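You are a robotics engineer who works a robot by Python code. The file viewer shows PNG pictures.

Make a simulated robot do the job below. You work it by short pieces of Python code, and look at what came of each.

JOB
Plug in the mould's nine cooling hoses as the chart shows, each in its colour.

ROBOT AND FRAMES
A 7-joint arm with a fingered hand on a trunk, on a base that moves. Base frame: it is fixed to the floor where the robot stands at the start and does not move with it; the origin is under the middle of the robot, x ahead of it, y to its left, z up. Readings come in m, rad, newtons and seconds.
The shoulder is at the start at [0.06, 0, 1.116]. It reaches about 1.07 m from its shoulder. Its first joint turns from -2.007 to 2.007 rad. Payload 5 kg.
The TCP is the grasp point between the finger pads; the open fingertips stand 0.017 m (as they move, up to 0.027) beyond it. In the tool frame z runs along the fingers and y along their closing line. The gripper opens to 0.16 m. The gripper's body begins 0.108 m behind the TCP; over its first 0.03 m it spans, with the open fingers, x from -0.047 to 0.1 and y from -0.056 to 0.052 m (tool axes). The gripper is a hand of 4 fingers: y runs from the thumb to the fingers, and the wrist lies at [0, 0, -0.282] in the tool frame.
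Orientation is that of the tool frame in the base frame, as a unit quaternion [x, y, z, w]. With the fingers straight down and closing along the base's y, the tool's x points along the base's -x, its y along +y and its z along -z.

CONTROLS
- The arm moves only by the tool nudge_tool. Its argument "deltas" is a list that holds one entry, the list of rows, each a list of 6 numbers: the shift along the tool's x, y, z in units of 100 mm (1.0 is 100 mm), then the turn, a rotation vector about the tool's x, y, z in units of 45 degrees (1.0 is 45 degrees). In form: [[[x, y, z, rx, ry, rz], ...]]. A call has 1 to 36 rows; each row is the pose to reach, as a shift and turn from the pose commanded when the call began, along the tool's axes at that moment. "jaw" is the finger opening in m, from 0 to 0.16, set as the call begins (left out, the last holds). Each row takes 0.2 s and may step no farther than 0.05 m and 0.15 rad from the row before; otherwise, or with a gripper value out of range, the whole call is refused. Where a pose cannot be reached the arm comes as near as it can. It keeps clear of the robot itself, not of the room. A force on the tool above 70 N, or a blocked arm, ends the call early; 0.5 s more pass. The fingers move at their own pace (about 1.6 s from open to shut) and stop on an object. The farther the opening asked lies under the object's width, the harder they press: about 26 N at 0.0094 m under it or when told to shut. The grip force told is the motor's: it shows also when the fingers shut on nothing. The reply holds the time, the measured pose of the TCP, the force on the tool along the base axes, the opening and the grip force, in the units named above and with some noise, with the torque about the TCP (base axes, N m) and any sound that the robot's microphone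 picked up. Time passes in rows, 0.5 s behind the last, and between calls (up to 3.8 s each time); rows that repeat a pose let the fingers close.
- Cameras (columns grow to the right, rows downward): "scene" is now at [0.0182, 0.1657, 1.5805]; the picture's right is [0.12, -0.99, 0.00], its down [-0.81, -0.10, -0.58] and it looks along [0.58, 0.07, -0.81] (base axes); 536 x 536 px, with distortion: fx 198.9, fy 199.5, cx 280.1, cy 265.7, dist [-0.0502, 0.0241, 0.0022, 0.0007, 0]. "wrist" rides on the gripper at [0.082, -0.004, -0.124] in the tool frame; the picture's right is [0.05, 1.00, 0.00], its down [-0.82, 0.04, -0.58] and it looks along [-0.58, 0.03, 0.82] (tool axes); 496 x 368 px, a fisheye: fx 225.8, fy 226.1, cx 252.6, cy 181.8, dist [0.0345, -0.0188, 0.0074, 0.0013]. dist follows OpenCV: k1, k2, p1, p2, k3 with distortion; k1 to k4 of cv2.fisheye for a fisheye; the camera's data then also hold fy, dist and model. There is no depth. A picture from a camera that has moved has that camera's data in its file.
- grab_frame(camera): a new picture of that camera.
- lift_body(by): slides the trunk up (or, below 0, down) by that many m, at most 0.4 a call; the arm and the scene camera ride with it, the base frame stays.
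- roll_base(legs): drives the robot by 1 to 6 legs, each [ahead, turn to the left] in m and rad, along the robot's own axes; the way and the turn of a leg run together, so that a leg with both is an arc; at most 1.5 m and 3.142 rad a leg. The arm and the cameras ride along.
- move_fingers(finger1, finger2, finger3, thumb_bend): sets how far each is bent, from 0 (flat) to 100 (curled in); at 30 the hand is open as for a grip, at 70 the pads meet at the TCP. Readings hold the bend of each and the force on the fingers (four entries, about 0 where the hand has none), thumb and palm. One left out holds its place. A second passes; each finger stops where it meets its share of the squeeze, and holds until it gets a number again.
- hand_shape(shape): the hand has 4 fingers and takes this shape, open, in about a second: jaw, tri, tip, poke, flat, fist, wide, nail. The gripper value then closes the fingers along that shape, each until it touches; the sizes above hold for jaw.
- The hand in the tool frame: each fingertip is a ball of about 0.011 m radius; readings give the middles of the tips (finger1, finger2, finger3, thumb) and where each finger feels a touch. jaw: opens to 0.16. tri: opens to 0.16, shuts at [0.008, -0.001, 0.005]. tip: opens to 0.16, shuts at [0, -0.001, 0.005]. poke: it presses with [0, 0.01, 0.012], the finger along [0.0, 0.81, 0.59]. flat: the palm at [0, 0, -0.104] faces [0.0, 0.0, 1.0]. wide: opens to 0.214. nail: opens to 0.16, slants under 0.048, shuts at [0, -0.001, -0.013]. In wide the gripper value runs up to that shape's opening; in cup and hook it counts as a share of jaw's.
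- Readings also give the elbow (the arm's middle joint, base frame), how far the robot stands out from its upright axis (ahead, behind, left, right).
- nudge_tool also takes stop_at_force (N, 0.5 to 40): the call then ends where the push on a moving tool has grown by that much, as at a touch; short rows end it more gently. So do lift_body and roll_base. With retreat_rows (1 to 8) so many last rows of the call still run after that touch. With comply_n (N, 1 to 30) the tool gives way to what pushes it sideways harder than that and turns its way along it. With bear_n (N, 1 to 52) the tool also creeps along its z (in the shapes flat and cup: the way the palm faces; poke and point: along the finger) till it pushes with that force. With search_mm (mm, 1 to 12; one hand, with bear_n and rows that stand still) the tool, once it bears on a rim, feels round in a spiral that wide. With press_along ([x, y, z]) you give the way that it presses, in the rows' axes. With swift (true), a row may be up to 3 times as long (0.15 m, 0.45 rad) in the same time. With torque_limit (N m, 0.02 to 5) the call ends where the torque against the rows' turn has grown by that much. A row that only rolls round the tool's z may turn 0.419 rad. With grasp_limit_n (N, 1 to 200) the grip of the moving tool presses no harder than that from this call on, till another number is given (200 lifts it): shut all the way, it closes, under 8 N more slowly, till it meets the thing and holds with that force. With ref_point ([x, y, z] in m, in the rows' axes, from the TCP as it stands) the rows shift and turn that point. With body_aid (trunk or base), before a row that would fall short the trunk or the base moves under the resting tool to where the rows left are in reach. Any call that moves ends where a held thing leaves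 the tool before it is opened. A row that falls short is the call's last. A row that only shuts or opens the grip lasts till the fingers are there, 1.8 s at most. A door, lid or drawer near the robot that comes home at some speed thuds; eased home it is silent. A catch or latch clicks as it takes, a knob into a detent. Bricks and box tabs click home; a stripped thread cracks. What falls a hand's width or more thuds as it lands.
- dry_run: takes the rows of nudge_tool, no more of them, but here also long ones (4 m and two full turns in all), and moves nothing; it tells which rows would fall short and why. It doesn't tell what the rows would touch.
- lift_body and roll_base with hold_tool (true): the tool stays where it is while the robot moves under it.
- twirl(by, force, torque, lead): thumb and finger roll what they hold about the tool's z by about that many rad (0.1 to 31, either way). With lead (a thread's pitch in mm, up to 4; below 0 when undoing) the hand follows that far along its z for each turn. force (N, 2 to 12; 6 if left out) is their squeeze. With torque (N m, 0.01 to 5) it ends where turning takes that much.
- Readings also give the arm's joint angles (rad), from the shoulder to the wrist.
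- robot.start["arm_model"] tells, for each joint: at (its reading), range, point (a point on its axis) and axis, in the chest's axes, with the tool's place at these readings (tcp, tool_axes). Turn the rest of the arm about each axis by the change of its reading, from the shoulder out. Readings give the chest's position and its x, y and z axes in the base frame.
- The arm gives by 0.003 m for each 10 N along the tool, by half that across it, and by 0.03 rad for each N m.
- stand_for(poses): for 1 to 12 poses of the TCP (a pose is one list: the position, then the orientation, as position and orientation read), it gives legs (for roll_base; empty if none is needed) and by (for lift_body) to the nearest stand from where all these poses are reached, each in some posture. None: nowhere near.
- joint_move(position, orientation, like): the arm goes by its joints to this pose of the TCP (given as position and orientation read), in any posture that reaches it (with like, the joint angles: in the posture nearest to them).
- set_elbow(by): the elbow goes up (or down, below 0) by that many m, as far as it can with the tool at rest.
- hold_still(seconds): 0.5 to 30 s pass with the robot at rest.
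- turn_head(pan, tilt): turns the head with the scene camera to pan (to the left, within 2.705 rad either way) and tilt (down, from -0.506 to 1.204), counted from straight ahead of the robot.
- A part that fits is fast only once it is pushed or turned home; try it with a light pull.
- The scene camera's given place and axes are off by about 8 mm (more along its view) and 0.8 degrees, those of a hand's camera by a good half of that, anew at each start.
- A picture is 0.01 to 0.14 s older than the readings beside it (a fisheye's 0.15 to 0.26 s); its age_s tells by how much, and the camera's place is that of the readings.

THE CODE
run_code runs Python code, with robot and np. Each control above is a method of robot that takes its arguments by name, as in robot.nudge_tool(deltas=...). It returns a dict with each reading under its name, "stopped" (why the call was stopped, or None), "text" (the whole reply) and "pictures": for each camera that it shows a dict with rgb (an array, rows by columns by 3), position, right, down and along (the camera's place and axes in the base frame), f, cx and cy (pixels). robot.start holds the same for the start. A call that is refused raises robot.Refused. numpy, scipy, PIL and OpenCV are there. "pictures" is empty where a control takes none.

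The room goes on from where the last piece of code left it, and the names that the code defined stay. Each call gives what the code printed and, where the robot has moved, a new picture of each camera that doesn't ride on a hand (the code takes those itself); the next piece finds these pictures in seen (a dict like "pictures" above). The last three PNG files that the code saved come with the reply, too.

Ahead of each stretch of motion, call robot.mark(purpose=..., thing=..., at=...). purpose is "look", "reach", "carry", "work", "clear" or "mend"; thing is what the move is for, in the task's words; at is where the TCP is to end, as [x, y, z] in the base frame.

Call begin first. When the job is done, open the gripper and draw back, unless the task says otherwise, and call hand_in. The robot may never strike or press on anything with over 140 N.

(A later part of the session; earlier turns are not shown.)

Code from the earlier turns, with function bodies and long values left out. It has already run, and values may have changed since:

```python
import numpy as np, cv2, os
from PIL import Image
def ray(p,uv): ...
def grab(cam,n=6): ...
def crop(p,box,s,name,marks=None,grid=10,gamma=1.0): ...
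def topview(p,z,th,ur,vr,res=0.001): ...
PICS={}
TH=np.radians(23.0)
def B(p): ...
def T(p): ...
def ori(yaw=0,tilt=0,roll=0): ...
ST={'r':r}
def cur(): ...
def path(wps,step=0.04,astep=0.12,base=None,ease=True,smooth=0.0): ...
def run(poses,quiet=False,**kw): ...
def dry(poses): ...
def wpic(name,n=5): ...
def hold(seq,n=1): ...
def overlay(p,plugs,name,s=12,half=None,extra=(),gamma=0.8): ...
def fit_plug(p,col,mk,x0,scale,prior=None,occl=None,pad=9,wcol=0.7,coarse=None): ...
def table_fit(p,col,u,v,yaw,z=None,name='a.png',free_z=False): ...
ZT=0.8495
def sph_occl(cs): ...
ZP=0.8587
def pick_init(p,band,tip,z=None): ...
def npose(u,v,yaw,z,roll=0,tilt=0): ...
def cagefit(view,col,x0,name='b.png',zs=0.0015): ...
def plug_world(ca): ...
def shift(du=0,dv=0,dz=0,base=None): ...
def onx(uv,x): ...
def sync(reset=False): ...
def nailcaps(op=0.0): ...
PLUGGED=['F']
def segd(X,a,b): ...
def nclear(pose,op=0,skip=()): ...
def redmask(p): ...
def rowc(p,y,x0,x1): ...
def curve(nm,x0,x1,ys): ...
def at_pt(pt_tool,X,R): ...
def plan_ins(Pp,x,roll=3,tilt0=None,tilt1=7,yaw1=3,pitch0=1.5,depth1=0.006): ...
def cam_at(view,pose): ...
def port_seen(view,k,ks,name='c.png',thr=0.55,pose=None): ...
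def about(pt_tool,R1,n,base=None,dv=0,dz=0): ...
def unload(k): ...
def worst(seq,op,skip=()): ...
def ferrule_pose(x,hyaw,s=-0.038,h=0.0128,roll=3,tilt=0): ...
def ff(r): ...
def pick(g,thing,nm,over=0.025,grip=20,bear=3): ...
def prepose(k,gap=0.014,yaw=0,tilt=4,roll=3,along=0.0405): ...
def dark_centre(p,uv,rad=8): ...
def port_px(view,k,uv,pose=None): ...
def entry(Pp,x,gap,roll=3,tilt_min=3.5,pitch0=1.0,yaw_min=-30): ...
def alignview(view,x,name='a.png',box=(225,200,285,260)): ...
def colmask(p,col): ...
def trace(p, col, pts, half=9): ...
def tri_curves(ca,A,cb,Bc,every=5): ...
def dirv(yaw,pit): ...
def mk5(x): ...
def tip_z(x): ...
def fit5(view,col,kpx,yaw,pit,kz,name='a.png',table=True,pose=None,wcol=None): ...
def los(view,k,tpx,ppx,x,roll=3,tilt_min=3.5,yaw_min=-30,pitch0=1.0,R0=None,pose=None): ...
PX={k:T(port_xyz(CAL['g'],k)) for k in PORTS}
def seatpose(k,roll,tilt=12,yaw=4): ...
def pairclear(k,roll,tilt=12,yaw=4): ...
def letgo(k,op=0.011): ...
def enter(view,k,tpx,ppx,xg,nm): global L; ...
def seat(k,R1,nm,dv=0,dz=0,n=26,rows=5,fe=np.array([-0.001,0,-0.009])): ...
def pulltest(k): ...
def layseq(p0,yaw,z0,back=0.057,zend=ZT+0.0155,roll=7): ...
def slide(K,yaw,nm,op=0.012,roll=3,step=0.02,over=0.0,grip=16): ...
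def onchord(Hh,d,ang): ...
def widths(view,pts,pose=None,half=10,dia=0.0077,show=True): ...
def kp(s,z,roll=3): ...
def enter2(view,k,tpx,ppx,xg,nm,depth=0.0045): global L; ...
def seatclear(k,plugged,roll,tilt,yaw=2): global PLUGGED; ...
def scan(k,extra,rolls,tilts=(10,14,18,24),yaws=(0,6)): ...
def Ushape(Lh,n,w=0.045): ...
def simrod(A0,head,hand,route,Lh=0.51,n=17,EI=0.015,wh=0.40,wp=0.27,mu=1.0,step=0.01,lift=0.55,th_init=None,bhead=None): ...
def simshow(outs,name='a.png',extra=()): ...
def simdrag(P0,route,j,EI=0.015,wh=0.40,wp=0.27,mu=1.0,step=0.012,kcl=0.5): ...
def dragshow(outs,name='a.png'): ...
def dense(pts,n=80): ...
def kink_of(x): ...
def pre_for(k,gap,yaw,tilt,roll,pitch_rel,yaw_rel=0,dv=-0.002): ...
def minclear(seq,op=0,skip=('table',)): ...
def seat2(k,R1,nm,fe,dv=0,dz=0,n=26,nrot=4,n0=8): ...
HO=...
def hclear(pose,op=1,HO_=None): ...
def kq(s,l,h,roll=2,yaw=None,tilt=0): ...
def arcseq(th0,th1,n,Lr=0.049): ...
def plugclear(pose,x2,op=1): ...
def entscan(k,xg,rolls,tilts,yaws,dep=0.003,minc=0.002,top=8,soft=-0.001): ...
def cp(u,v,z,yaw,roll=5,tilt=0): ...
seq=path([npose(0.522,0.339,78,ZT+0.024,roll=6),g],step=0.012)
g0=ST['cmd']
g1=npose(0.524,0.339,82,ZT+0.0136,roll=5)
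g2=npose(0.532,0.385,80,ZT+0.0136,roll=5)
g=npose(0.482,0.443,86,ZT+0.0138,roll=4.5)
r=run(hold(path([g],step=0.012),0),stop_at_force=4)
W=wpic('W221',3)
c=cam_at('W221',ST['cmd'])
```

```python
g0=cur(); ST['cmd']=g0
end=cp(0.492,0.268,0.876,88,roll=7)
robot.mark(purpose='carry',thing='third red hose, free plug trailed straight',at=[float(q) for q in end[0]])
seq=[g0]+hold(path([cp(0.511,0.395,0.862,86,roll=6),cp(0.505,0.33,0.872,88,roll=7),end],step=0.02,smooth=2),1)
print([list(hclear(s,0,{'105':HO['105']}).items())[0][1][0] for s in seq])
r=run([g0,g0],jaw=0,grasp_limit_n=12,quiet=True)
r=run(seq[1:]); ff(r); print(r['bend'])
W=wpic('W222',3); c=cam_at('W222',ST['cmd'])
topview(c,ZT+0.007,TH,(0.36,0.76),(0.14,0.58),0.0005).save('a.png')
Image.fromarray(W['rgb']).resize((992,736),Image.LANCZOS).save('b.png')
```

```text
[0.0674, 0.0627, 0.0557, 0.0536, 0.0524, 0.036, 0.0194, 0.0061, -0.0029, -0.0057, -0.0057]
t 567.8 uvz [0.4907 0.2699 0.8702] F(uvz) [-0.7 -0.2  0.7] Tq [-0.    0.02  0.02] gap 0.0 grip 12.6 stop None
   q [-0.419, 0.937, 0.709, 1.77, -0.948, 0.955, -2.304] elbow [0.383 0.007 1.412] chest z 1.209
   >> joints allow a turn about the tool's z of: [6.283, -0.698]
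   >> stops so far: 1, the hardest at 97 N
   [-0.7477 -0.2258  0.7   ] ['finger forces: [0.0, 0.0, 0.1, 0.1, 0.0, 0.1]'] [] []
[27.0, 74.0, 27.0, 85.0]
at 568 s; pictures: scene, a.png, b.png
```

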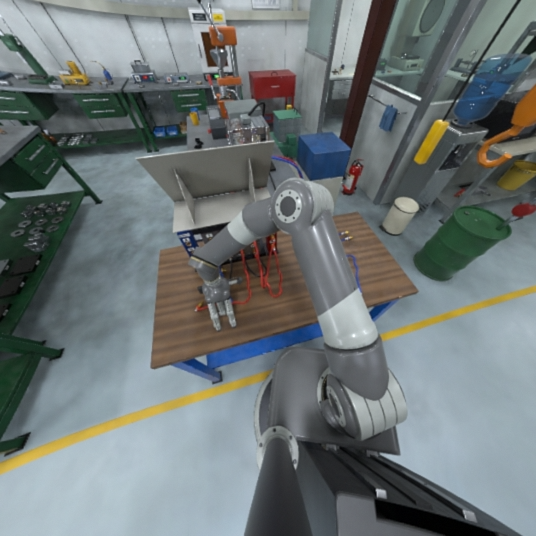

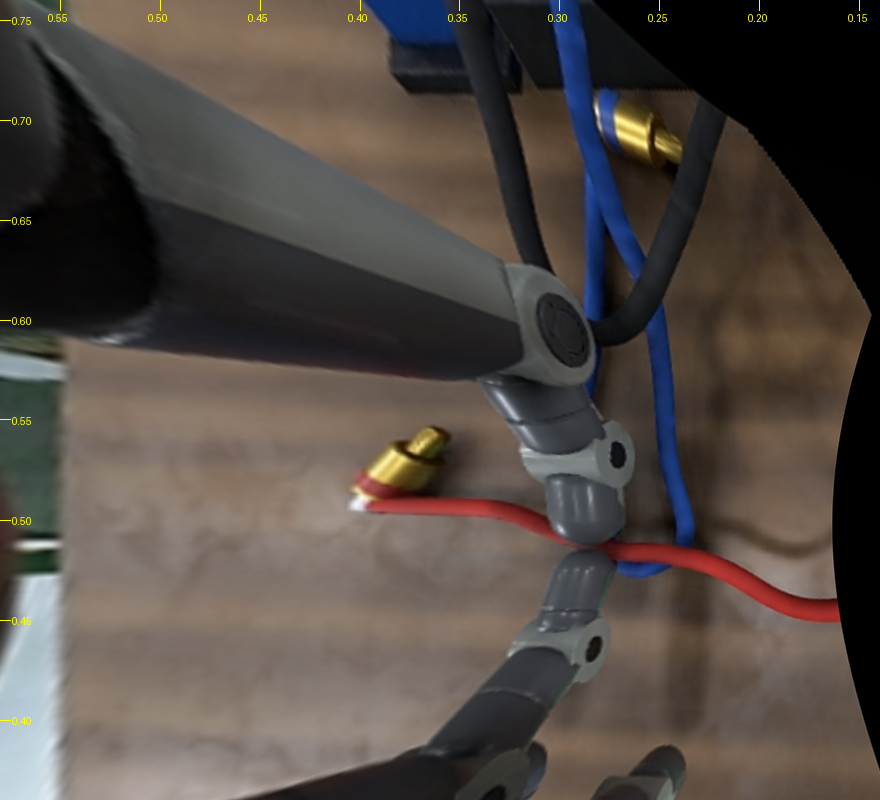

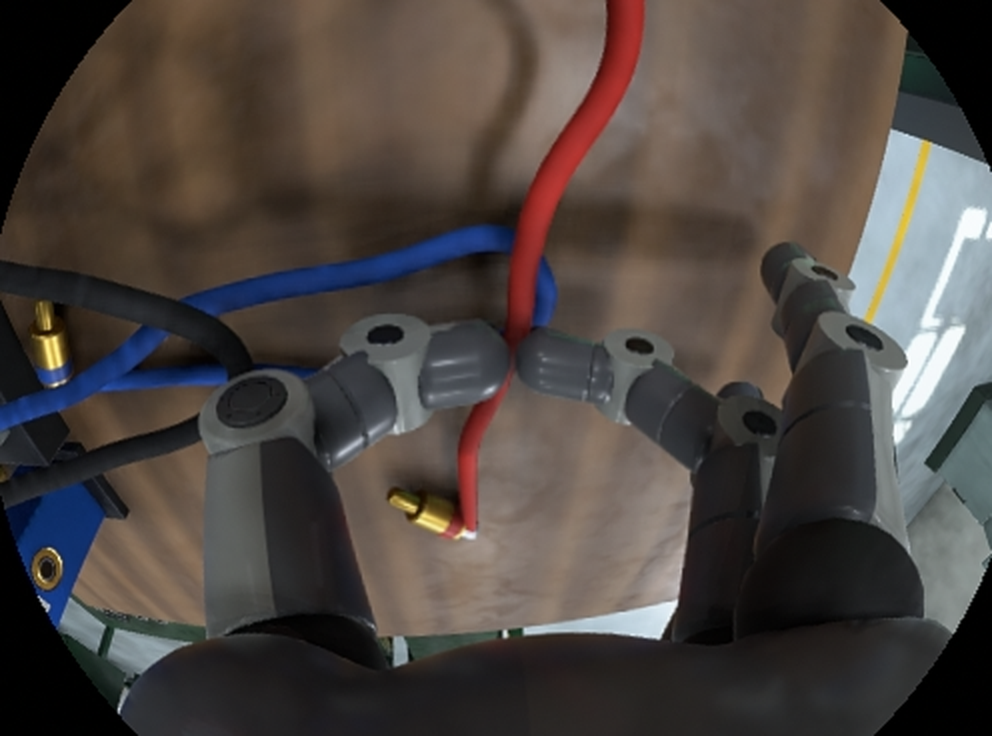

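```python
top=cp(0.52,0.345,0.975,84,roll=6)
seq=hold(path([cp(0.492,0.285,0.91,87,roll=6),cp(0.505,0.315,0.96,86,roll=6),top],step=0.02,smooth=2.5),3)
print([list(hclear(s,0,{'105':HO['105']}).items())[0][1][0] for s in seq])
robot.mark(purpose='carry',thing='third red hose, free plug laid out straight',at=[float(q) for q in cp(0.50,0.27,0.876,86)[0]])
r=run(seq); ff(r); print(r['bend'])
W=wpic('W223',3); c=cam_at('W223',ST['cmd'])
Image.fromarray(W['rgb']).resize((992,736),Image.LANCZOS).save('b.png')
S=grab('scene',4); PICS['S24']=S; crop(S,(150,240,260,330),8,'a.png',grid=10)
```

```text
[-0.0028, 0.0067, 0.0192, 0.0303, 0.0405, 0.051, 0.0622, 0.0718, 0.0755, 0.0755, 0.0755, 0.0755]
t 570.3 uvz [0.5182 0.3468 0.9682] F(uvz) [-0.2 -0.2 -0.1] Tq [-0.02  0.02 -0.04] gap 0.0 grip 11.8 stop None
   q [-0.534, 0.874, 0.759, 1.543, -0.901, 1.223, -2.353] elbow [0.361 0.046 1.433] chest z 1.209
   >> joints allow a turn about the tool's z of: [6.283, -0.698]
   >> stops so far: 1, the hardest at 97 N
   [ 0.1311  0.053  -0.6   ] ['finger forces: [0.0, 0.1, 0.1, 0.0, 0.0, 0.1]'] [] []
[27.0, 74.0, 27.0, 85.0]
at 571 s; pictures: scene, b.png, a.png
```

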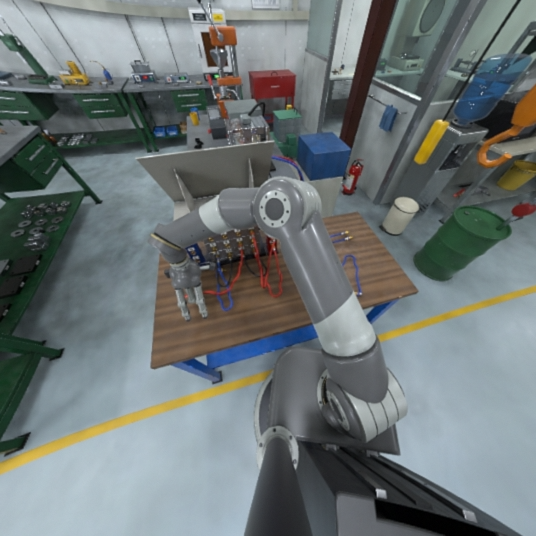

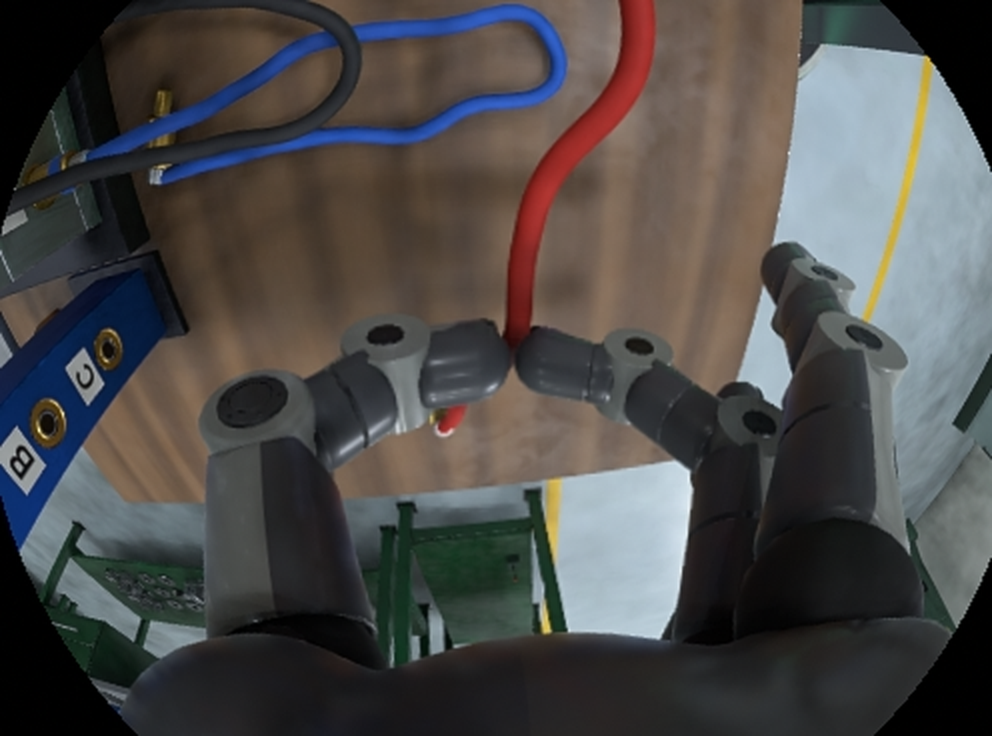

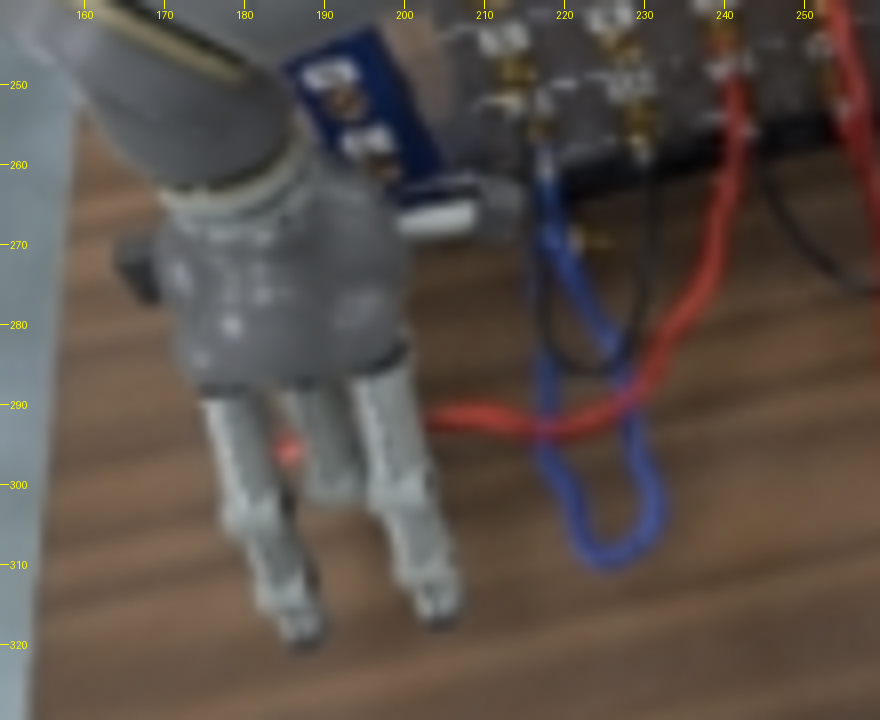

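```python
crop(W,(195,185,255,235),16,'a.png',grid=5,gamma=0.7)
o=np.array(c['position']); d=ray(c,np.array([222.5,215.0])); pin=ST['cmd'][0]
for s in np.arange(0.20,0.28,0.01):
    X=o+d*s; print(round(s,3),T(X).round(3),'from pinch %.3f'%np.linalg.norm(X-pin),'ferrule px %.1f'%(0.0106*226/s))
```

```text
0.2 [0.547 0.401 0.95 ] from pinch 0.067 ferrule px 12.0
0.21 [0.548 0.408 0.942] from pinch 0.075 ferrule px 11.4
0.22 [0.549 0.415 0.935] from pinch 0.084 ferrule px 10.9
0.23 [0.55  0.422 0.928] from pinch 0.093 ferrule px 10.4
0.24 [0.551 0.429 0.921] from pinch 0.103 ferrule px 10.0
0.25 [0.552 0.436 0.914] from pinch 0.112 ferrule px 9.6
0.26 [0.553 0.443 0.906] from pinch 0.122 ferrule px 9.2
0.27 [0.554 0.449 0.899] from pinch 0.131 ferrule px 8.9
0.28 [0.555 0.456 0.892] from pinch 0.141 ferrule px 8.6
at 571 s; pictures: a.png
```

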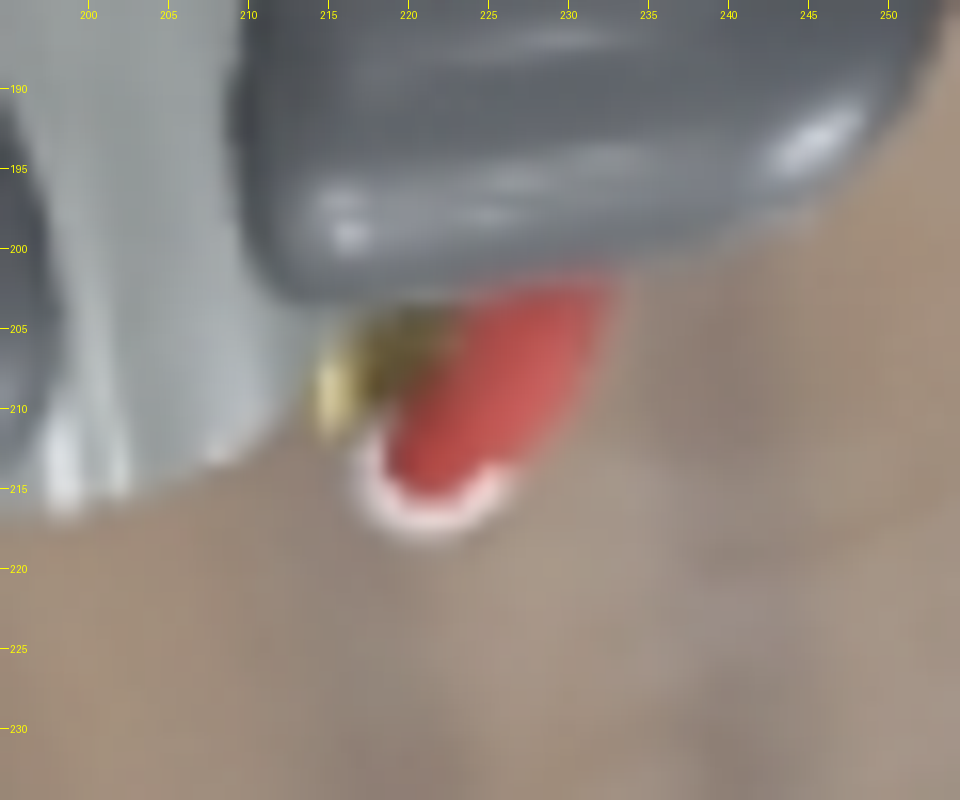

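```python
h=np.array([np.cos(np.radians(97)),np.sin(np.radians(97))]); q0=np.array([0.485,0.348])
prof=[(0,0.974),(0.008,0.958),(0.025,0.94),(0.05,0.915),(0.072,0.89),(0.086,0.876)]
wps=[cp(*(q0-h*b),z,86,roll=7) for b,z in prof]
seq=hold(path(wps,step=0.013,smooth=1.5),1)
r=run(seq); ff(r)
W=wpic('W224',3); c=cam_at('W224',ST['cmd'])
topview(c,ZT+0.007,TH,(0.36,0.76),(0.14,0.58),0.0005).save('a.png')
Image.fromarray(W['rgb']).resize((992,736),Image.LANCZOS).save('b.png')
```

```text
t 574.7 uvz [0.4949 0.2624 0.8702] F(uvz) [ 0.3 -0.8  0.3] Tq [ 0.04  0.02 -0.07] gap 0.0 grip 11.7 stop None
   q [-0.408, 0.935, 0.702, 1.768, -0.929, 0.951, -2.299] elbow [0.384 0.004 1.414] chest z 1.209
   >> joints allow a turn about the tool's z of: [6.283, -0.873]
   >> stops so far: 1, the hardest at 97 N
   [ 0.3179 -0.7867  0.3   ] ['finger forces: [0.0, 0.0, 0.0, 0.0, 0.0, 0.0]'] [] []
at 575 s; pictures: scene, a.png, b.png
```

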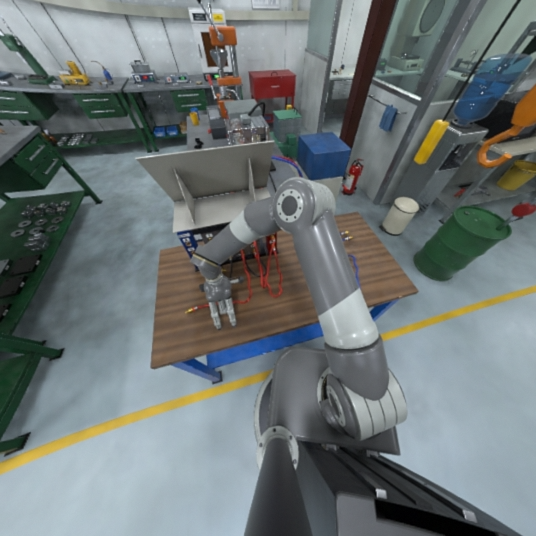

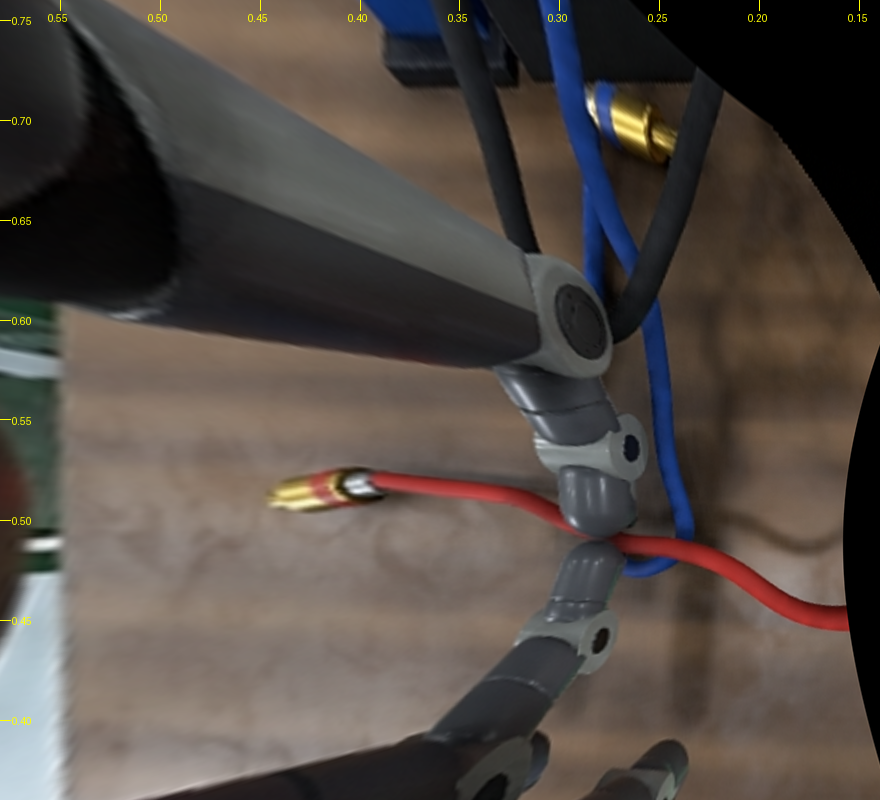

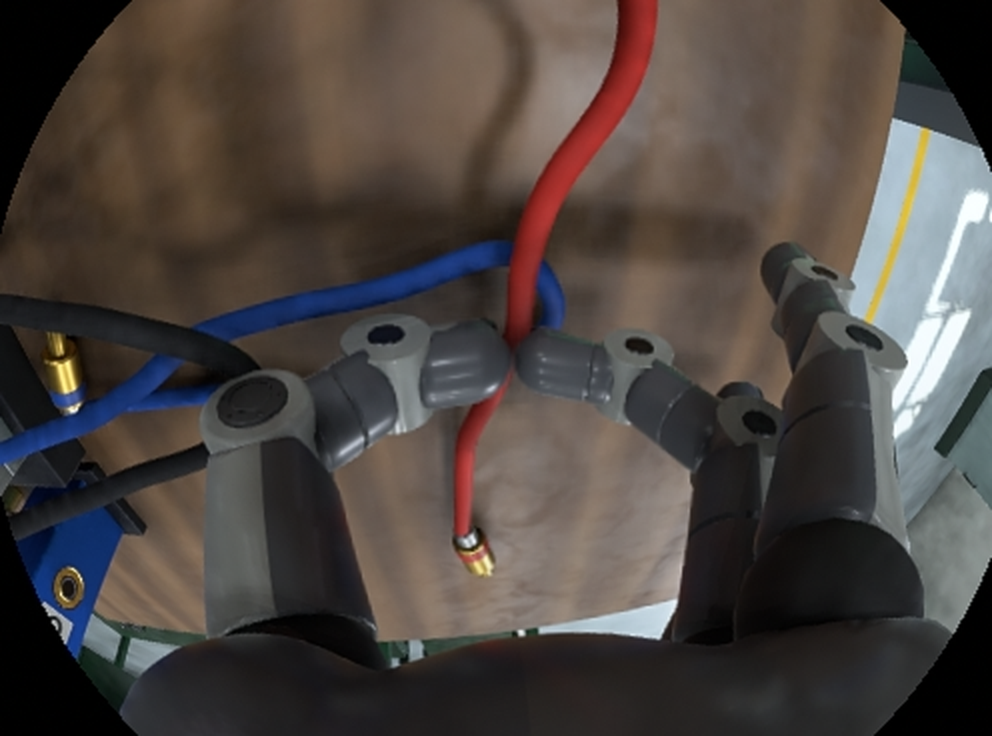

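```python
robot.mark(purpose='reach',thing='third red hose, second plug',at=[float(q) for q in npose(0.54,0.39,88,ZT+0.013,roll=5)[0]])
g0=ST['cmd']; hov=npose(0.535,0.375,86,ZT+0.058,roll=5)
seq=[g0,g0]+hold(path([shift(0,0.004,0.028),npose(0.505,0.33,86,ZT+0.066,roll=5),hov],step=0.025,smooth=2),2)
r=run(seq,jaw=0.018); ff(r)
W=wpic('W225',3); c=cam_at('W225',ST['cmd'])
topview(c,ZT+0.007,TH,(0.36,0.76),(0.14,0.58),0.0005).save('a.png')
Image.fromarray(W['rgb']).resize((992,736),Image.LANCZOS).save('b.png')
```

```text
t 578.2 uvz [0.5324 0.3759 0.893 ] F(uvz) [-0.3  0.5  0.1] Tq [ 0.01 -0.04  0.01] gap 0.0178 grip 0.1 stop None
   q [-0.635, 1.033, 0.689, 1.431, -0.948, 1.148, -2.33] elbow [0.39  0.083 1.384] chest z 1.209
   >> joints allow a turn about the tool's z of: [6.283, -0.698]
   >> stops so far: 1, the hardest at 97 N
   [-0.9457  0.0755  0.7   ] ['finger forces: [0.0, 0.0, 0.0, 0.0, 0.1, 0.0]'] [] []
at 578 s; pictures: scene, a.png, b.png
```

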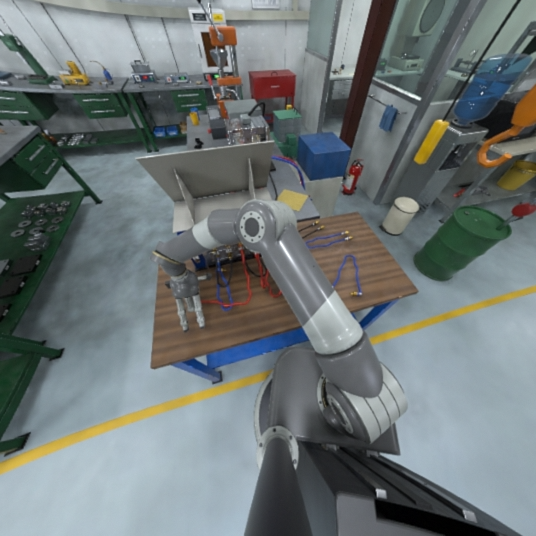

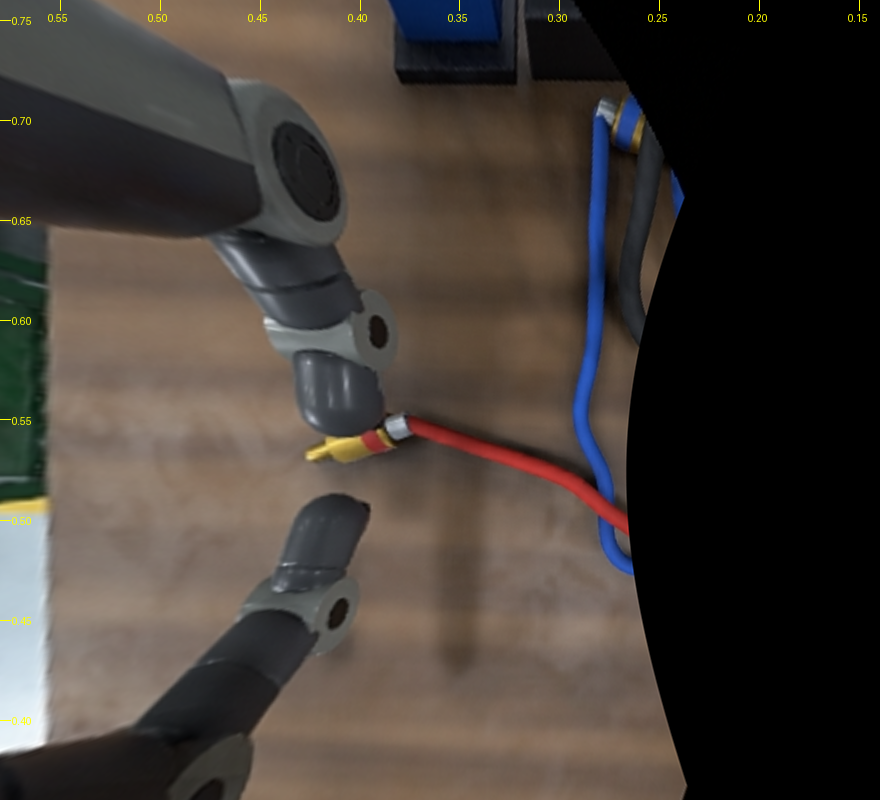

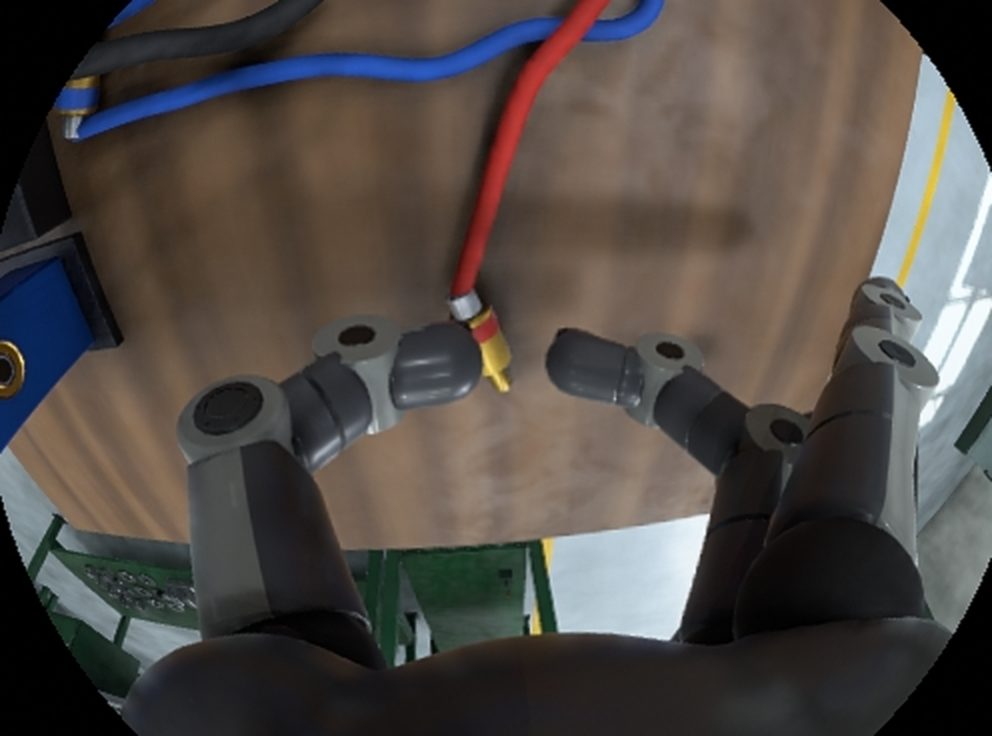

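```python
W=wpic('W226',4); c=cam_at('W226',ST['cmd'])
x=table_fit(c,'red',*pick_init(c,(241.5,164),(252,193))); K=kink_of(x); print(K)
x5=fit5('W226','red',(232,149),x[2],0,ZP,name='b.png',pose=ST['cmd'])
```

```text
plug [  0.5415   0.3878 102.7108] cost 230.0
[0.545  0.3721]
kink [0.5475 0.3767 0.8526] yaw 106.1 pitch 5.4 cost 102 tipz 0.8474 in tool [-0.0025 -0.0185  0.0406] axis [-0.93  0.35 -0.06]
at 578 s; pictures: a.png, b.png
```

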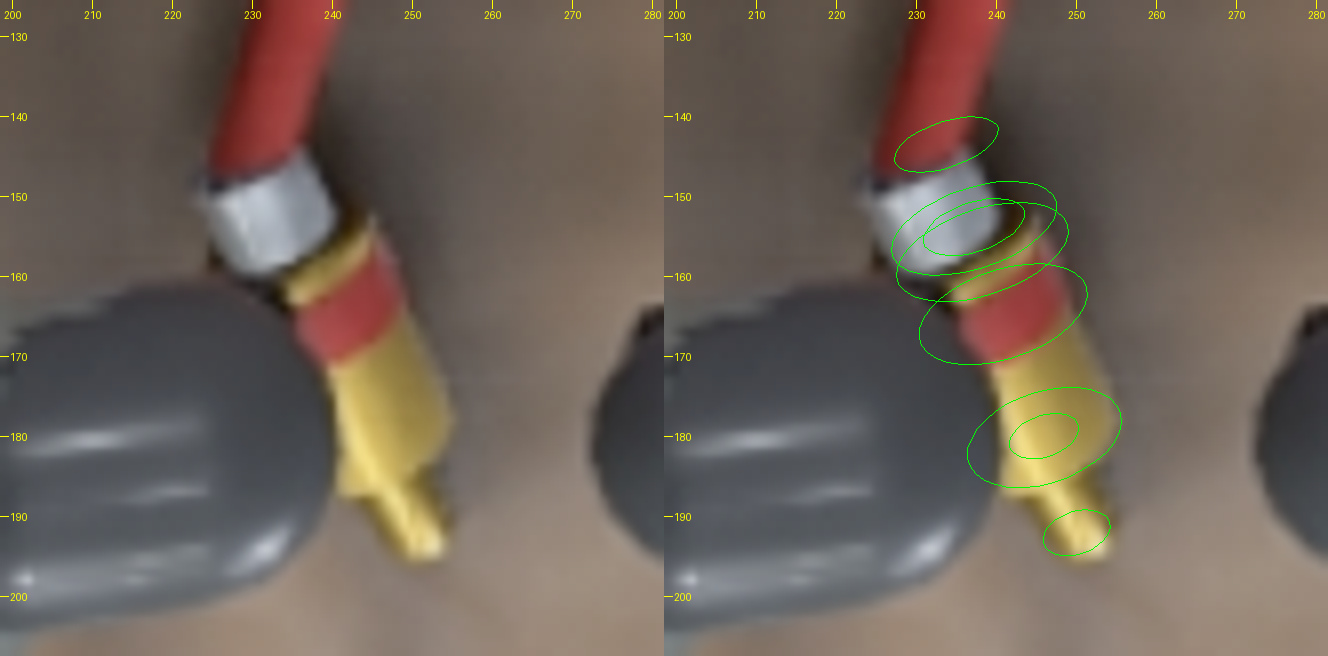

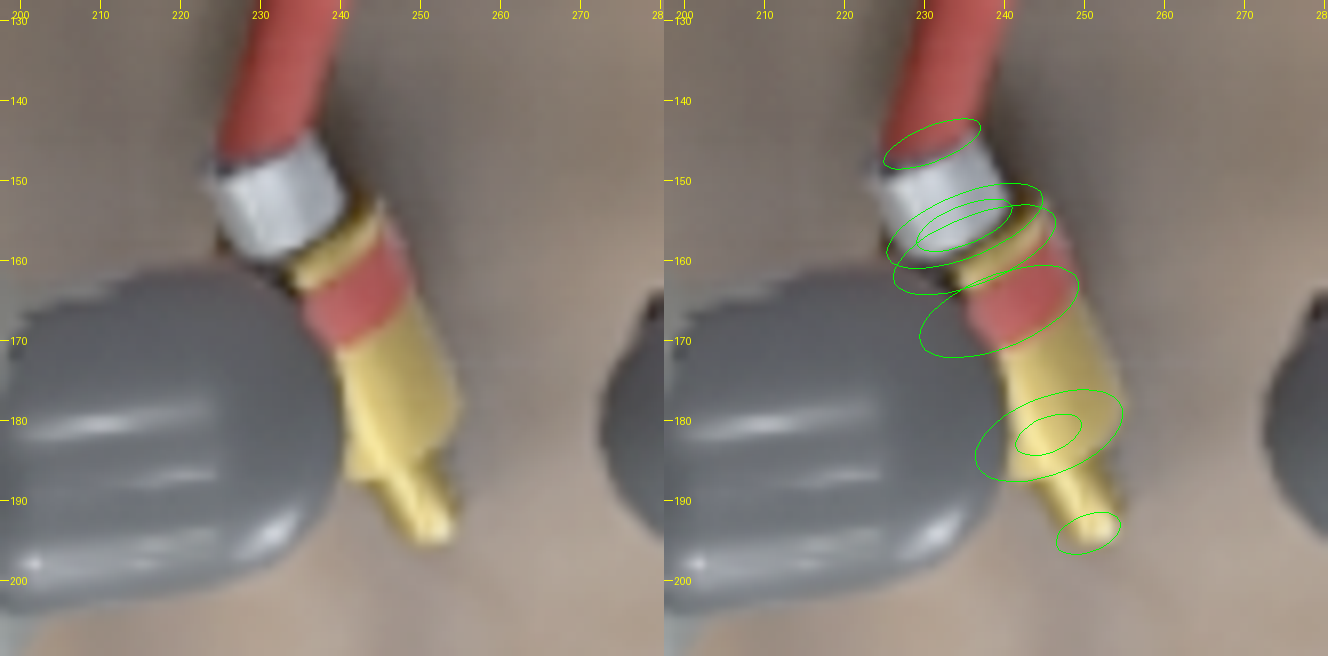

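```python
for ro in (12,16,20,25,30,35):
    for ti in (10,13,16):
        best=[]
        for yw in (3,6,9):
            o=seatclear('D',PLUGGED,ro,ti,yw); best.append((yw,list(o.items())[:2]))
        print(ro,ti,best)
```

```text
12 10 [(3, [('top', (-0.0017, 'f31')), ('hose4', (-0.0003, 'f10'))]), (6, [('hose4', (-0.0014, 'f10')), ('top', (0.0025, 'f31'))]), (9, [('hose4', (-0.0026, 'f10')), ('plug4', (0.0055, 'f30'))])]
12 13 [(3, [('hose4', (-0.0011, 'f10')), ('top', (-0.0004, 'f31'))]), (6, [('hose4', (-0.0024, 'f10')), ('top', (0.0039, 'f31'))]), (9, [('hose4', (-0.0037, 'f10')), ('plug4', (0.0067, 'f30'))])]
12 16 [(3, [('hose4', (-0.0019, 'f10')), ('top', (0.0009, 'f31'))]), (6, [('hose4', (-0.0033, 'f10')), ('top', (0.0051, 'f31'))]), (9, [('hose4', (-0.0047, 'f10')), ('plug4', (0.0079, 'f30'))])]
16 10 [(3, [('top', (-0.0028, 'f31')), ('foot', (0.0001, 'f32'))]), (6, [('top', (0.0015, 'f31')), ('foot', (0.0028, 'f32'))]), (9, [('hose4', (0.0042, 'f10')), ('foot', (0.0055, 'f32'))])]
16 13 [(3, [('top', (-0.0018, 'f31')), ('foot', (0.0029, 'f32'))]), (6, [('top', (0.0026, 'f31')), ('hose4', (0.0036, 'f10'))]), (9, [('hose4', (0.0029, 'f10')), ('top', (0.0071, 'f31'))])]
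16 16 [(3, [('top', (-0.0011, 'f31')), ('hose4', (0.0034, 'f10'))]), (6, [('hose4', (0.0025, 'f10')), ('top', (0.0034, 'f31'))]), (9, [('hose4', (0.0017, 'f10')), ('top', (0.0079, 'f31'))])]
20 10 [(3, [('top', (-0.004, 'f31')), ('foot', (-0.0008, 'f32'))]), (6, [('top', (0.0006, 'f31')), ('foot', (0.0018, 'f32'))]), (9, [('foot', (0.0044, 'f32')), ('top', (0.0051, 'f31'))])]
20 13 [(3, [('top', (-0.003, 'f31')), ('foot', (0.0017, 'f32'))]), (6, [('top', (0.0015, 'f31')), ('foot', (0.0045, 'f32'))]), (9, [('top', (0.006, 'f31')), ('foot', (0.0073, 'f32'))])]
20 16 [(3, [('top', (-0.0021, 'f30')), ('foot', (0.0044, 'f32'))]), (6, [('top', (0.0024, 'f31')), ('foot', (0.0071, 'f32'))]), (9, [('top', (0.007, 'f31')), ('hose4', (0.0086, 'f10'))])]
25 10 [(3, [('top', (-0.0046, 'f30')), ('foot', (-0.0018, 'f32'))]), (6, [('top', (0.0001, 'f31')), ('foot', (0.0006, 'f32'))]), (9, [('foot', (0.0032, 'f32')), ('top', (0.0044, 'f31'))])]
25 13 [(3, [('top', (-0.0045, 'f30')), ('foot', (0.0009, 'f32'))]), (6, [('top', (0.0004, 'f30')), ('foot', (0.0034, 'f32'))]), (9, [('top', (0.0053, 'f31')), ('foot', (0.0059, 'f32'))])]
25 16 [(3, [('top', (-0.0048, 'f30')), ('foot', (0.0033, 'f31'))]), (6, [('top', (-0.0, 'f30')), ('foot', (0.0061, 'f31'))]), (9, [('top', (0.0051, 'f30')), ('foot', (0.0086, 'f32'))])]
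30 10 [(3, [('top', (-0.0058, 'f30')), ('foot', (-0.0022, 'f32'))]), (6, [('top', (-0.0008, 'f30')), ('foot', (-0.0001, 'f32'))]), (9, [('foot', (0.002, 'f32')), ('top', (0.0036, 'f31'))])]
30 13 [(3, [('top', (-0.0059, 'f30')), ('foot', (-0.0003, 'f31'))]), (6, [('top', (-0.0009, 'f30')), ('foot', (0.0024, 'f31'))]), (9, [('top', (0.0041, 'f30')), ('foot', (0.0047, 'f32'))])]
30 16 [(3, [('top', (-0.0058, 'f30')), ('foot', (0.0012, 'f31'))]), (6, [('top', (-0.0009, 'f30')), ('foot', (0.004, 'f31'))]), (9, [('top', (0.0041, 'f30')), ('foot', (0.007, 'f31'))])]
35 10 [(3, [('top', (-0.0061, 'f30')), ('foot', (-0.0035, 'f31'))]), (6, [('top', (-0.0013, 'f30')), ('foot', (-0.0009, 'f32'))]), (9, [('foot', (0.0009, 'f32')), ('top', (0.0026, 'f31'))])]
35 13 [(3, [('top', (-0.0061, 'f30')), ('foot', (-0.0022, 'f31'))]), (6, [('top', (-0.0014, 'f30')), ('foot', (0.0006, 'f31'))]), (9, [('top', (0.0033, 'f30')), ('foot', (0.0035, 'f31'))])]
35 16 [(3, [('top', (-0.0061, 'f30')), ('foot', (-0.0011, 'f31'))]), (6, [('top', (-0.0014, 'f30')), ('foot', (0.0018, 'f31'))]), (9, [('top', (0.0033, 'f30')), ('foot', (0.0049, 'f31'))])]
at 578 s; pictures: none, as the robot has not moved
```

```python
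pz=ST['cmd']; t=np.array(PICS['W226']['tips'])@pz[1].T+pz[0]; oc=sph_occl([(t[1],0.0098),(t[3],0.0128)])
x5,f=fit_plug(c,'red',mk5,[0.5475,0.374,0.855,107,12],[.0015,.0015,.002,4,4],prior=lambda x:((x[2]-0.8552)/0.0005)**2,wcol=0.7,occl=oc,pad=5)
overlay(c,[mk5(x5)],'b.png',gamma=0.6); print(x5,f)
def gpose(K,yaw,roll=5,tilt=0,xk=0.002,h=0.0127):
    R=ori(yaw,tilt,roll); a=np.array([np.cos(np.radians(yaw)),np.sin(np.radians(yaw))])
    g=npose(K[0],K[1],yaw,ZT+h,roll=roll,tilt=tilt); kt=R.T@(B(K)-g[0])
    d=-(kt[0]-xk)*(-1); e=kt[1]+0.0014
    ex=R[:,0].copy(); ex[2]=0; ex/=np.linalg.norm(ex); ey=R[:,1].copy(); ey[2]=0; ey/=np.linalg.norm(ey)
    return (g[0]+ex*(kt[0]-xk)+ey*e,R)
g=gpose(x5[:3],103,5,8,xk=0.0025); print(T(g[0]),g[1].T@(B(x5[:3])-g[0]),nclear(g,1))
seq=path([shift(0,0,0.02,base=g),g],step=0.013); print(dry(seq)['text'].split('\n')[0])
r=run(seq,stop_at_force=4); ff(r)
W=wpic('W227',3); crop(W,(205,140,305,250),8,'a.png',grid=5,gamma=0.6)
x5=fit5('W227','red',(254,172),x5[3],x5[4],0.855,name='c.png',pose=cur(),table=False)
```

```text
[  0.546    0.3746   0.8551 102.9391   0.36  ] 114.34181723165821
[0.5434 0.3774 0.8495] [ 0.0025 -0.0014 -0.0061] {'table': (-0.0001, 'th0'), 'hose5': (0.0054, 'cam0'), 'hose9': (0.0315, 'cam0'), 'hose10': (0.074, 'cam0')}
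every row is in reach
   (ended 0.0022 m, 0.009 rad off the last row)
t 581.0 uvz [0.5442 0.3776 0.8515] F(uvz) [0.9 1.1 1.2] Tq [ 0.   -0.07  0.  ] gap 0.0189 grip 0.1 stop stopped in row 6: the force on the tool changed by as much as was asked; the commanded pose now lies on the row's line, as far along as the tool got
   q [-0.543, 1.147, 0.757, 1.419, -0.962, 1.035, -2.627] elbow [0.411 0.055 1.341] chest z 1.209
   >> touch: [-, -, -, [0.0072, -0.023, -0.0036]]
   >> joints allow a turn about the tool's z of: [6.283, -0.349]
   >> stops so far: 1, the hardest at 97 N
   >> stopped in row 6: the force on the tool changed by as much as was asked; the commanded pose now lies on the row's line, as far along as the tool got
   [0.9152 1.1324 1.2   ] ['finger forces: [0.1, 0.0, 0.0, 0.0, 1.7, 0.0]'] ['touch: [-, -, -, [0.0072, -0.023, -0.0036]]'] []
kink [0.5449 0.3803 0.8534] yaw 106.4 pitch 0.2 cost 127 tipz 0.8449 in tool [-0.0028 -0.0012 -0.0016] axis [-0.99  0.05  0.15]
at 581 s; pictures: scene, b.png, a.png, c.png
```

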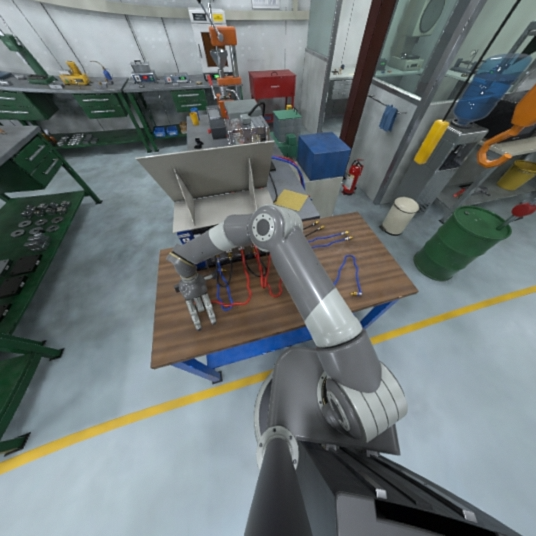

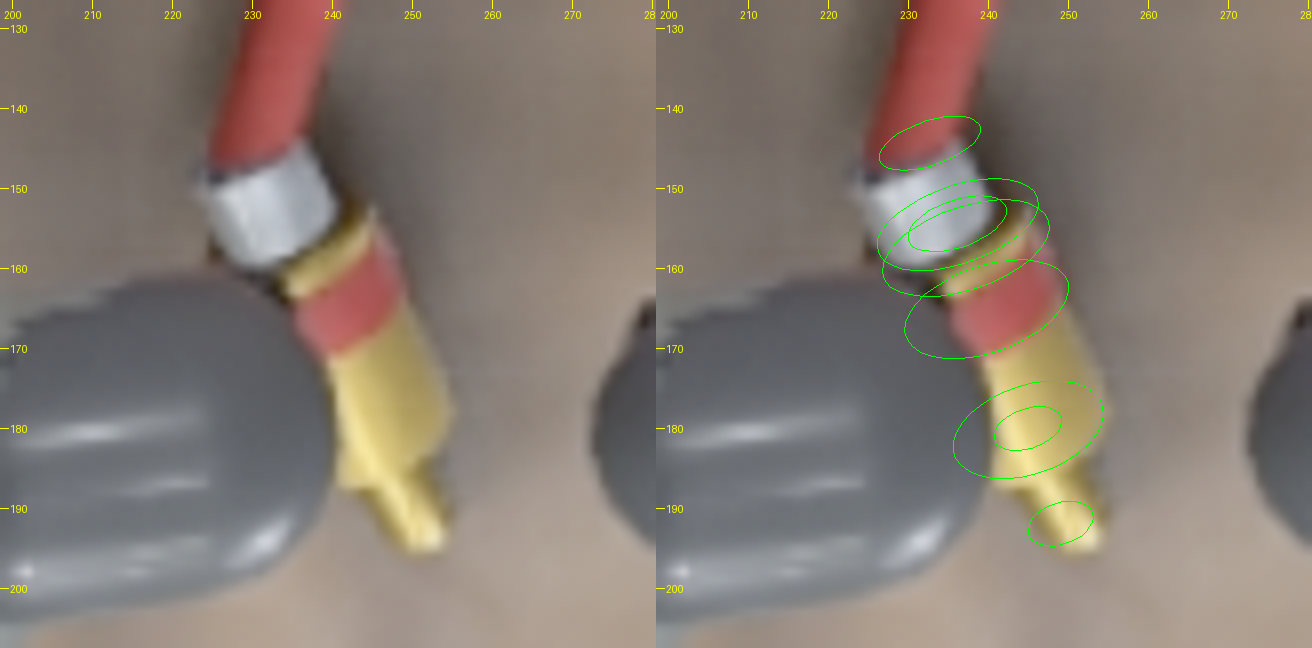

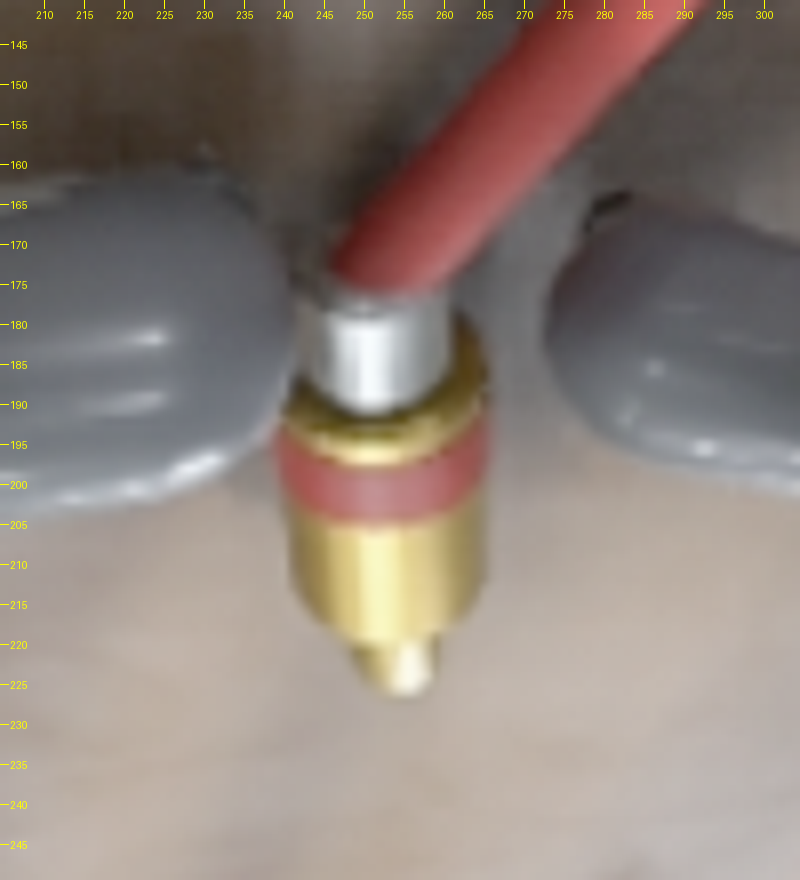

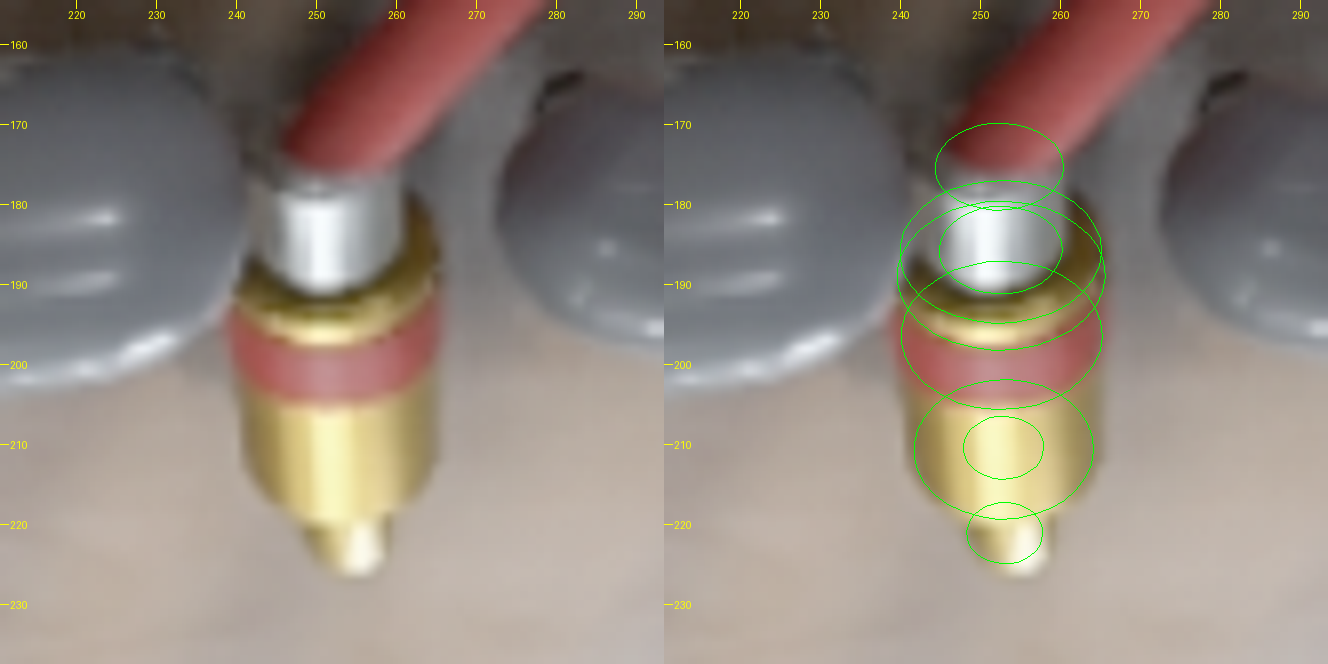

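```python
p,R=ST['cmd']; g=(p+R@np.array([-0.0005,-0.0004,0]),R)
r=run([g,g],jaw=0,grasp_limit_n=18); ff(r)
robot.mark(purpose='carry',thing='third red hose, second plug to port D',at=[float(q) for q in B(PX['D']+[-0.05,0,-0.008])])
if r['finger_gap']<0.0075 and r['finger forces'][1]>2:
    r=run(hold([shift(0,0,0.004),shift(0,-0.002,0.012),shift(0,-0.006,0.024)],0),grasp_limit_n=14); ff(r)
W=wpic('W228',3); crop(W,(205,140,305,250),8,'a.png',grid=5,gamma=0.6)
xg=cagefit('W228','red',[-0.001,-0.007,0.036,7,0])
```

```text
t 582.5 uvz [0.5442 0.3777 0.8514] F(uvz) [-0.5 -0.4  0.8] Tq [-0.07  0.11 -0.07] gap 0.0049 grip 18.0 stop None
   q [-0.545, 1.148, 0.757, 1.415, -0.962, 1.038, -2.628] elbow [0.411 0.055 1.341] chest z 1.209
   >> touch: [[0.0321, 0.1085, 0.0056], [-0.0008, 0.004, -0.0093], -, [-0.0023, -0.0074, -0.0067]]
   >> joints allow a turn about the tool's z of: [6.283, -0.349]
   >> stops so far: 1, the hardest at 97 N
   [-0.5106 -0.4351  0.8   ] ['finger forces: [1.3, 12.2, 0.0, 0.0, 13.1, 0.0]'] ['touch: [[0.0321, 0.1085, 0.0056], [-0.0008, 0.004, -0.0093], -, [-0.0023, -0.0074, -0.0067]]'] []
t 583.6 uvz [0.5443 0.3733 0.875 ] F(uvz) [-0.4 -0.3  0.1] Tq [-0.02 -0.02 -0.01] gap 0.0044 grip 14.4 stop None
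   q [-0.522, 1.103, 0.775, 1.443, -0.949, 1.061, -2.642] elbow [0.406 0.047 1.357] chest z 1.209
   >> touch: [-, [-0.0012, 0.0046, -0.0089], -, [-0.0022, -0.0067, -0.0077]]
   >> joints allow a turn about the tool's z of: [6.283, -0.349]
   >> stops so far: 1, the hardest at 97 N
   [-0.4324 -0.251   0.1   ] ['finger forces: [0.0, 10.4, 0.0, 0.0, 11.1, 0.1]'] ['touch: [-, [-0.0012, 0.0046, -0.0089], -, [-0.0022, -0.0067, -0.0077]]'] []
cage: y 0.0014 z -0.0072 along 0.0347 pitch 4.7 yaw 0.0 cost 97
at 584 s; pictures: scene, a.png, b.png
```

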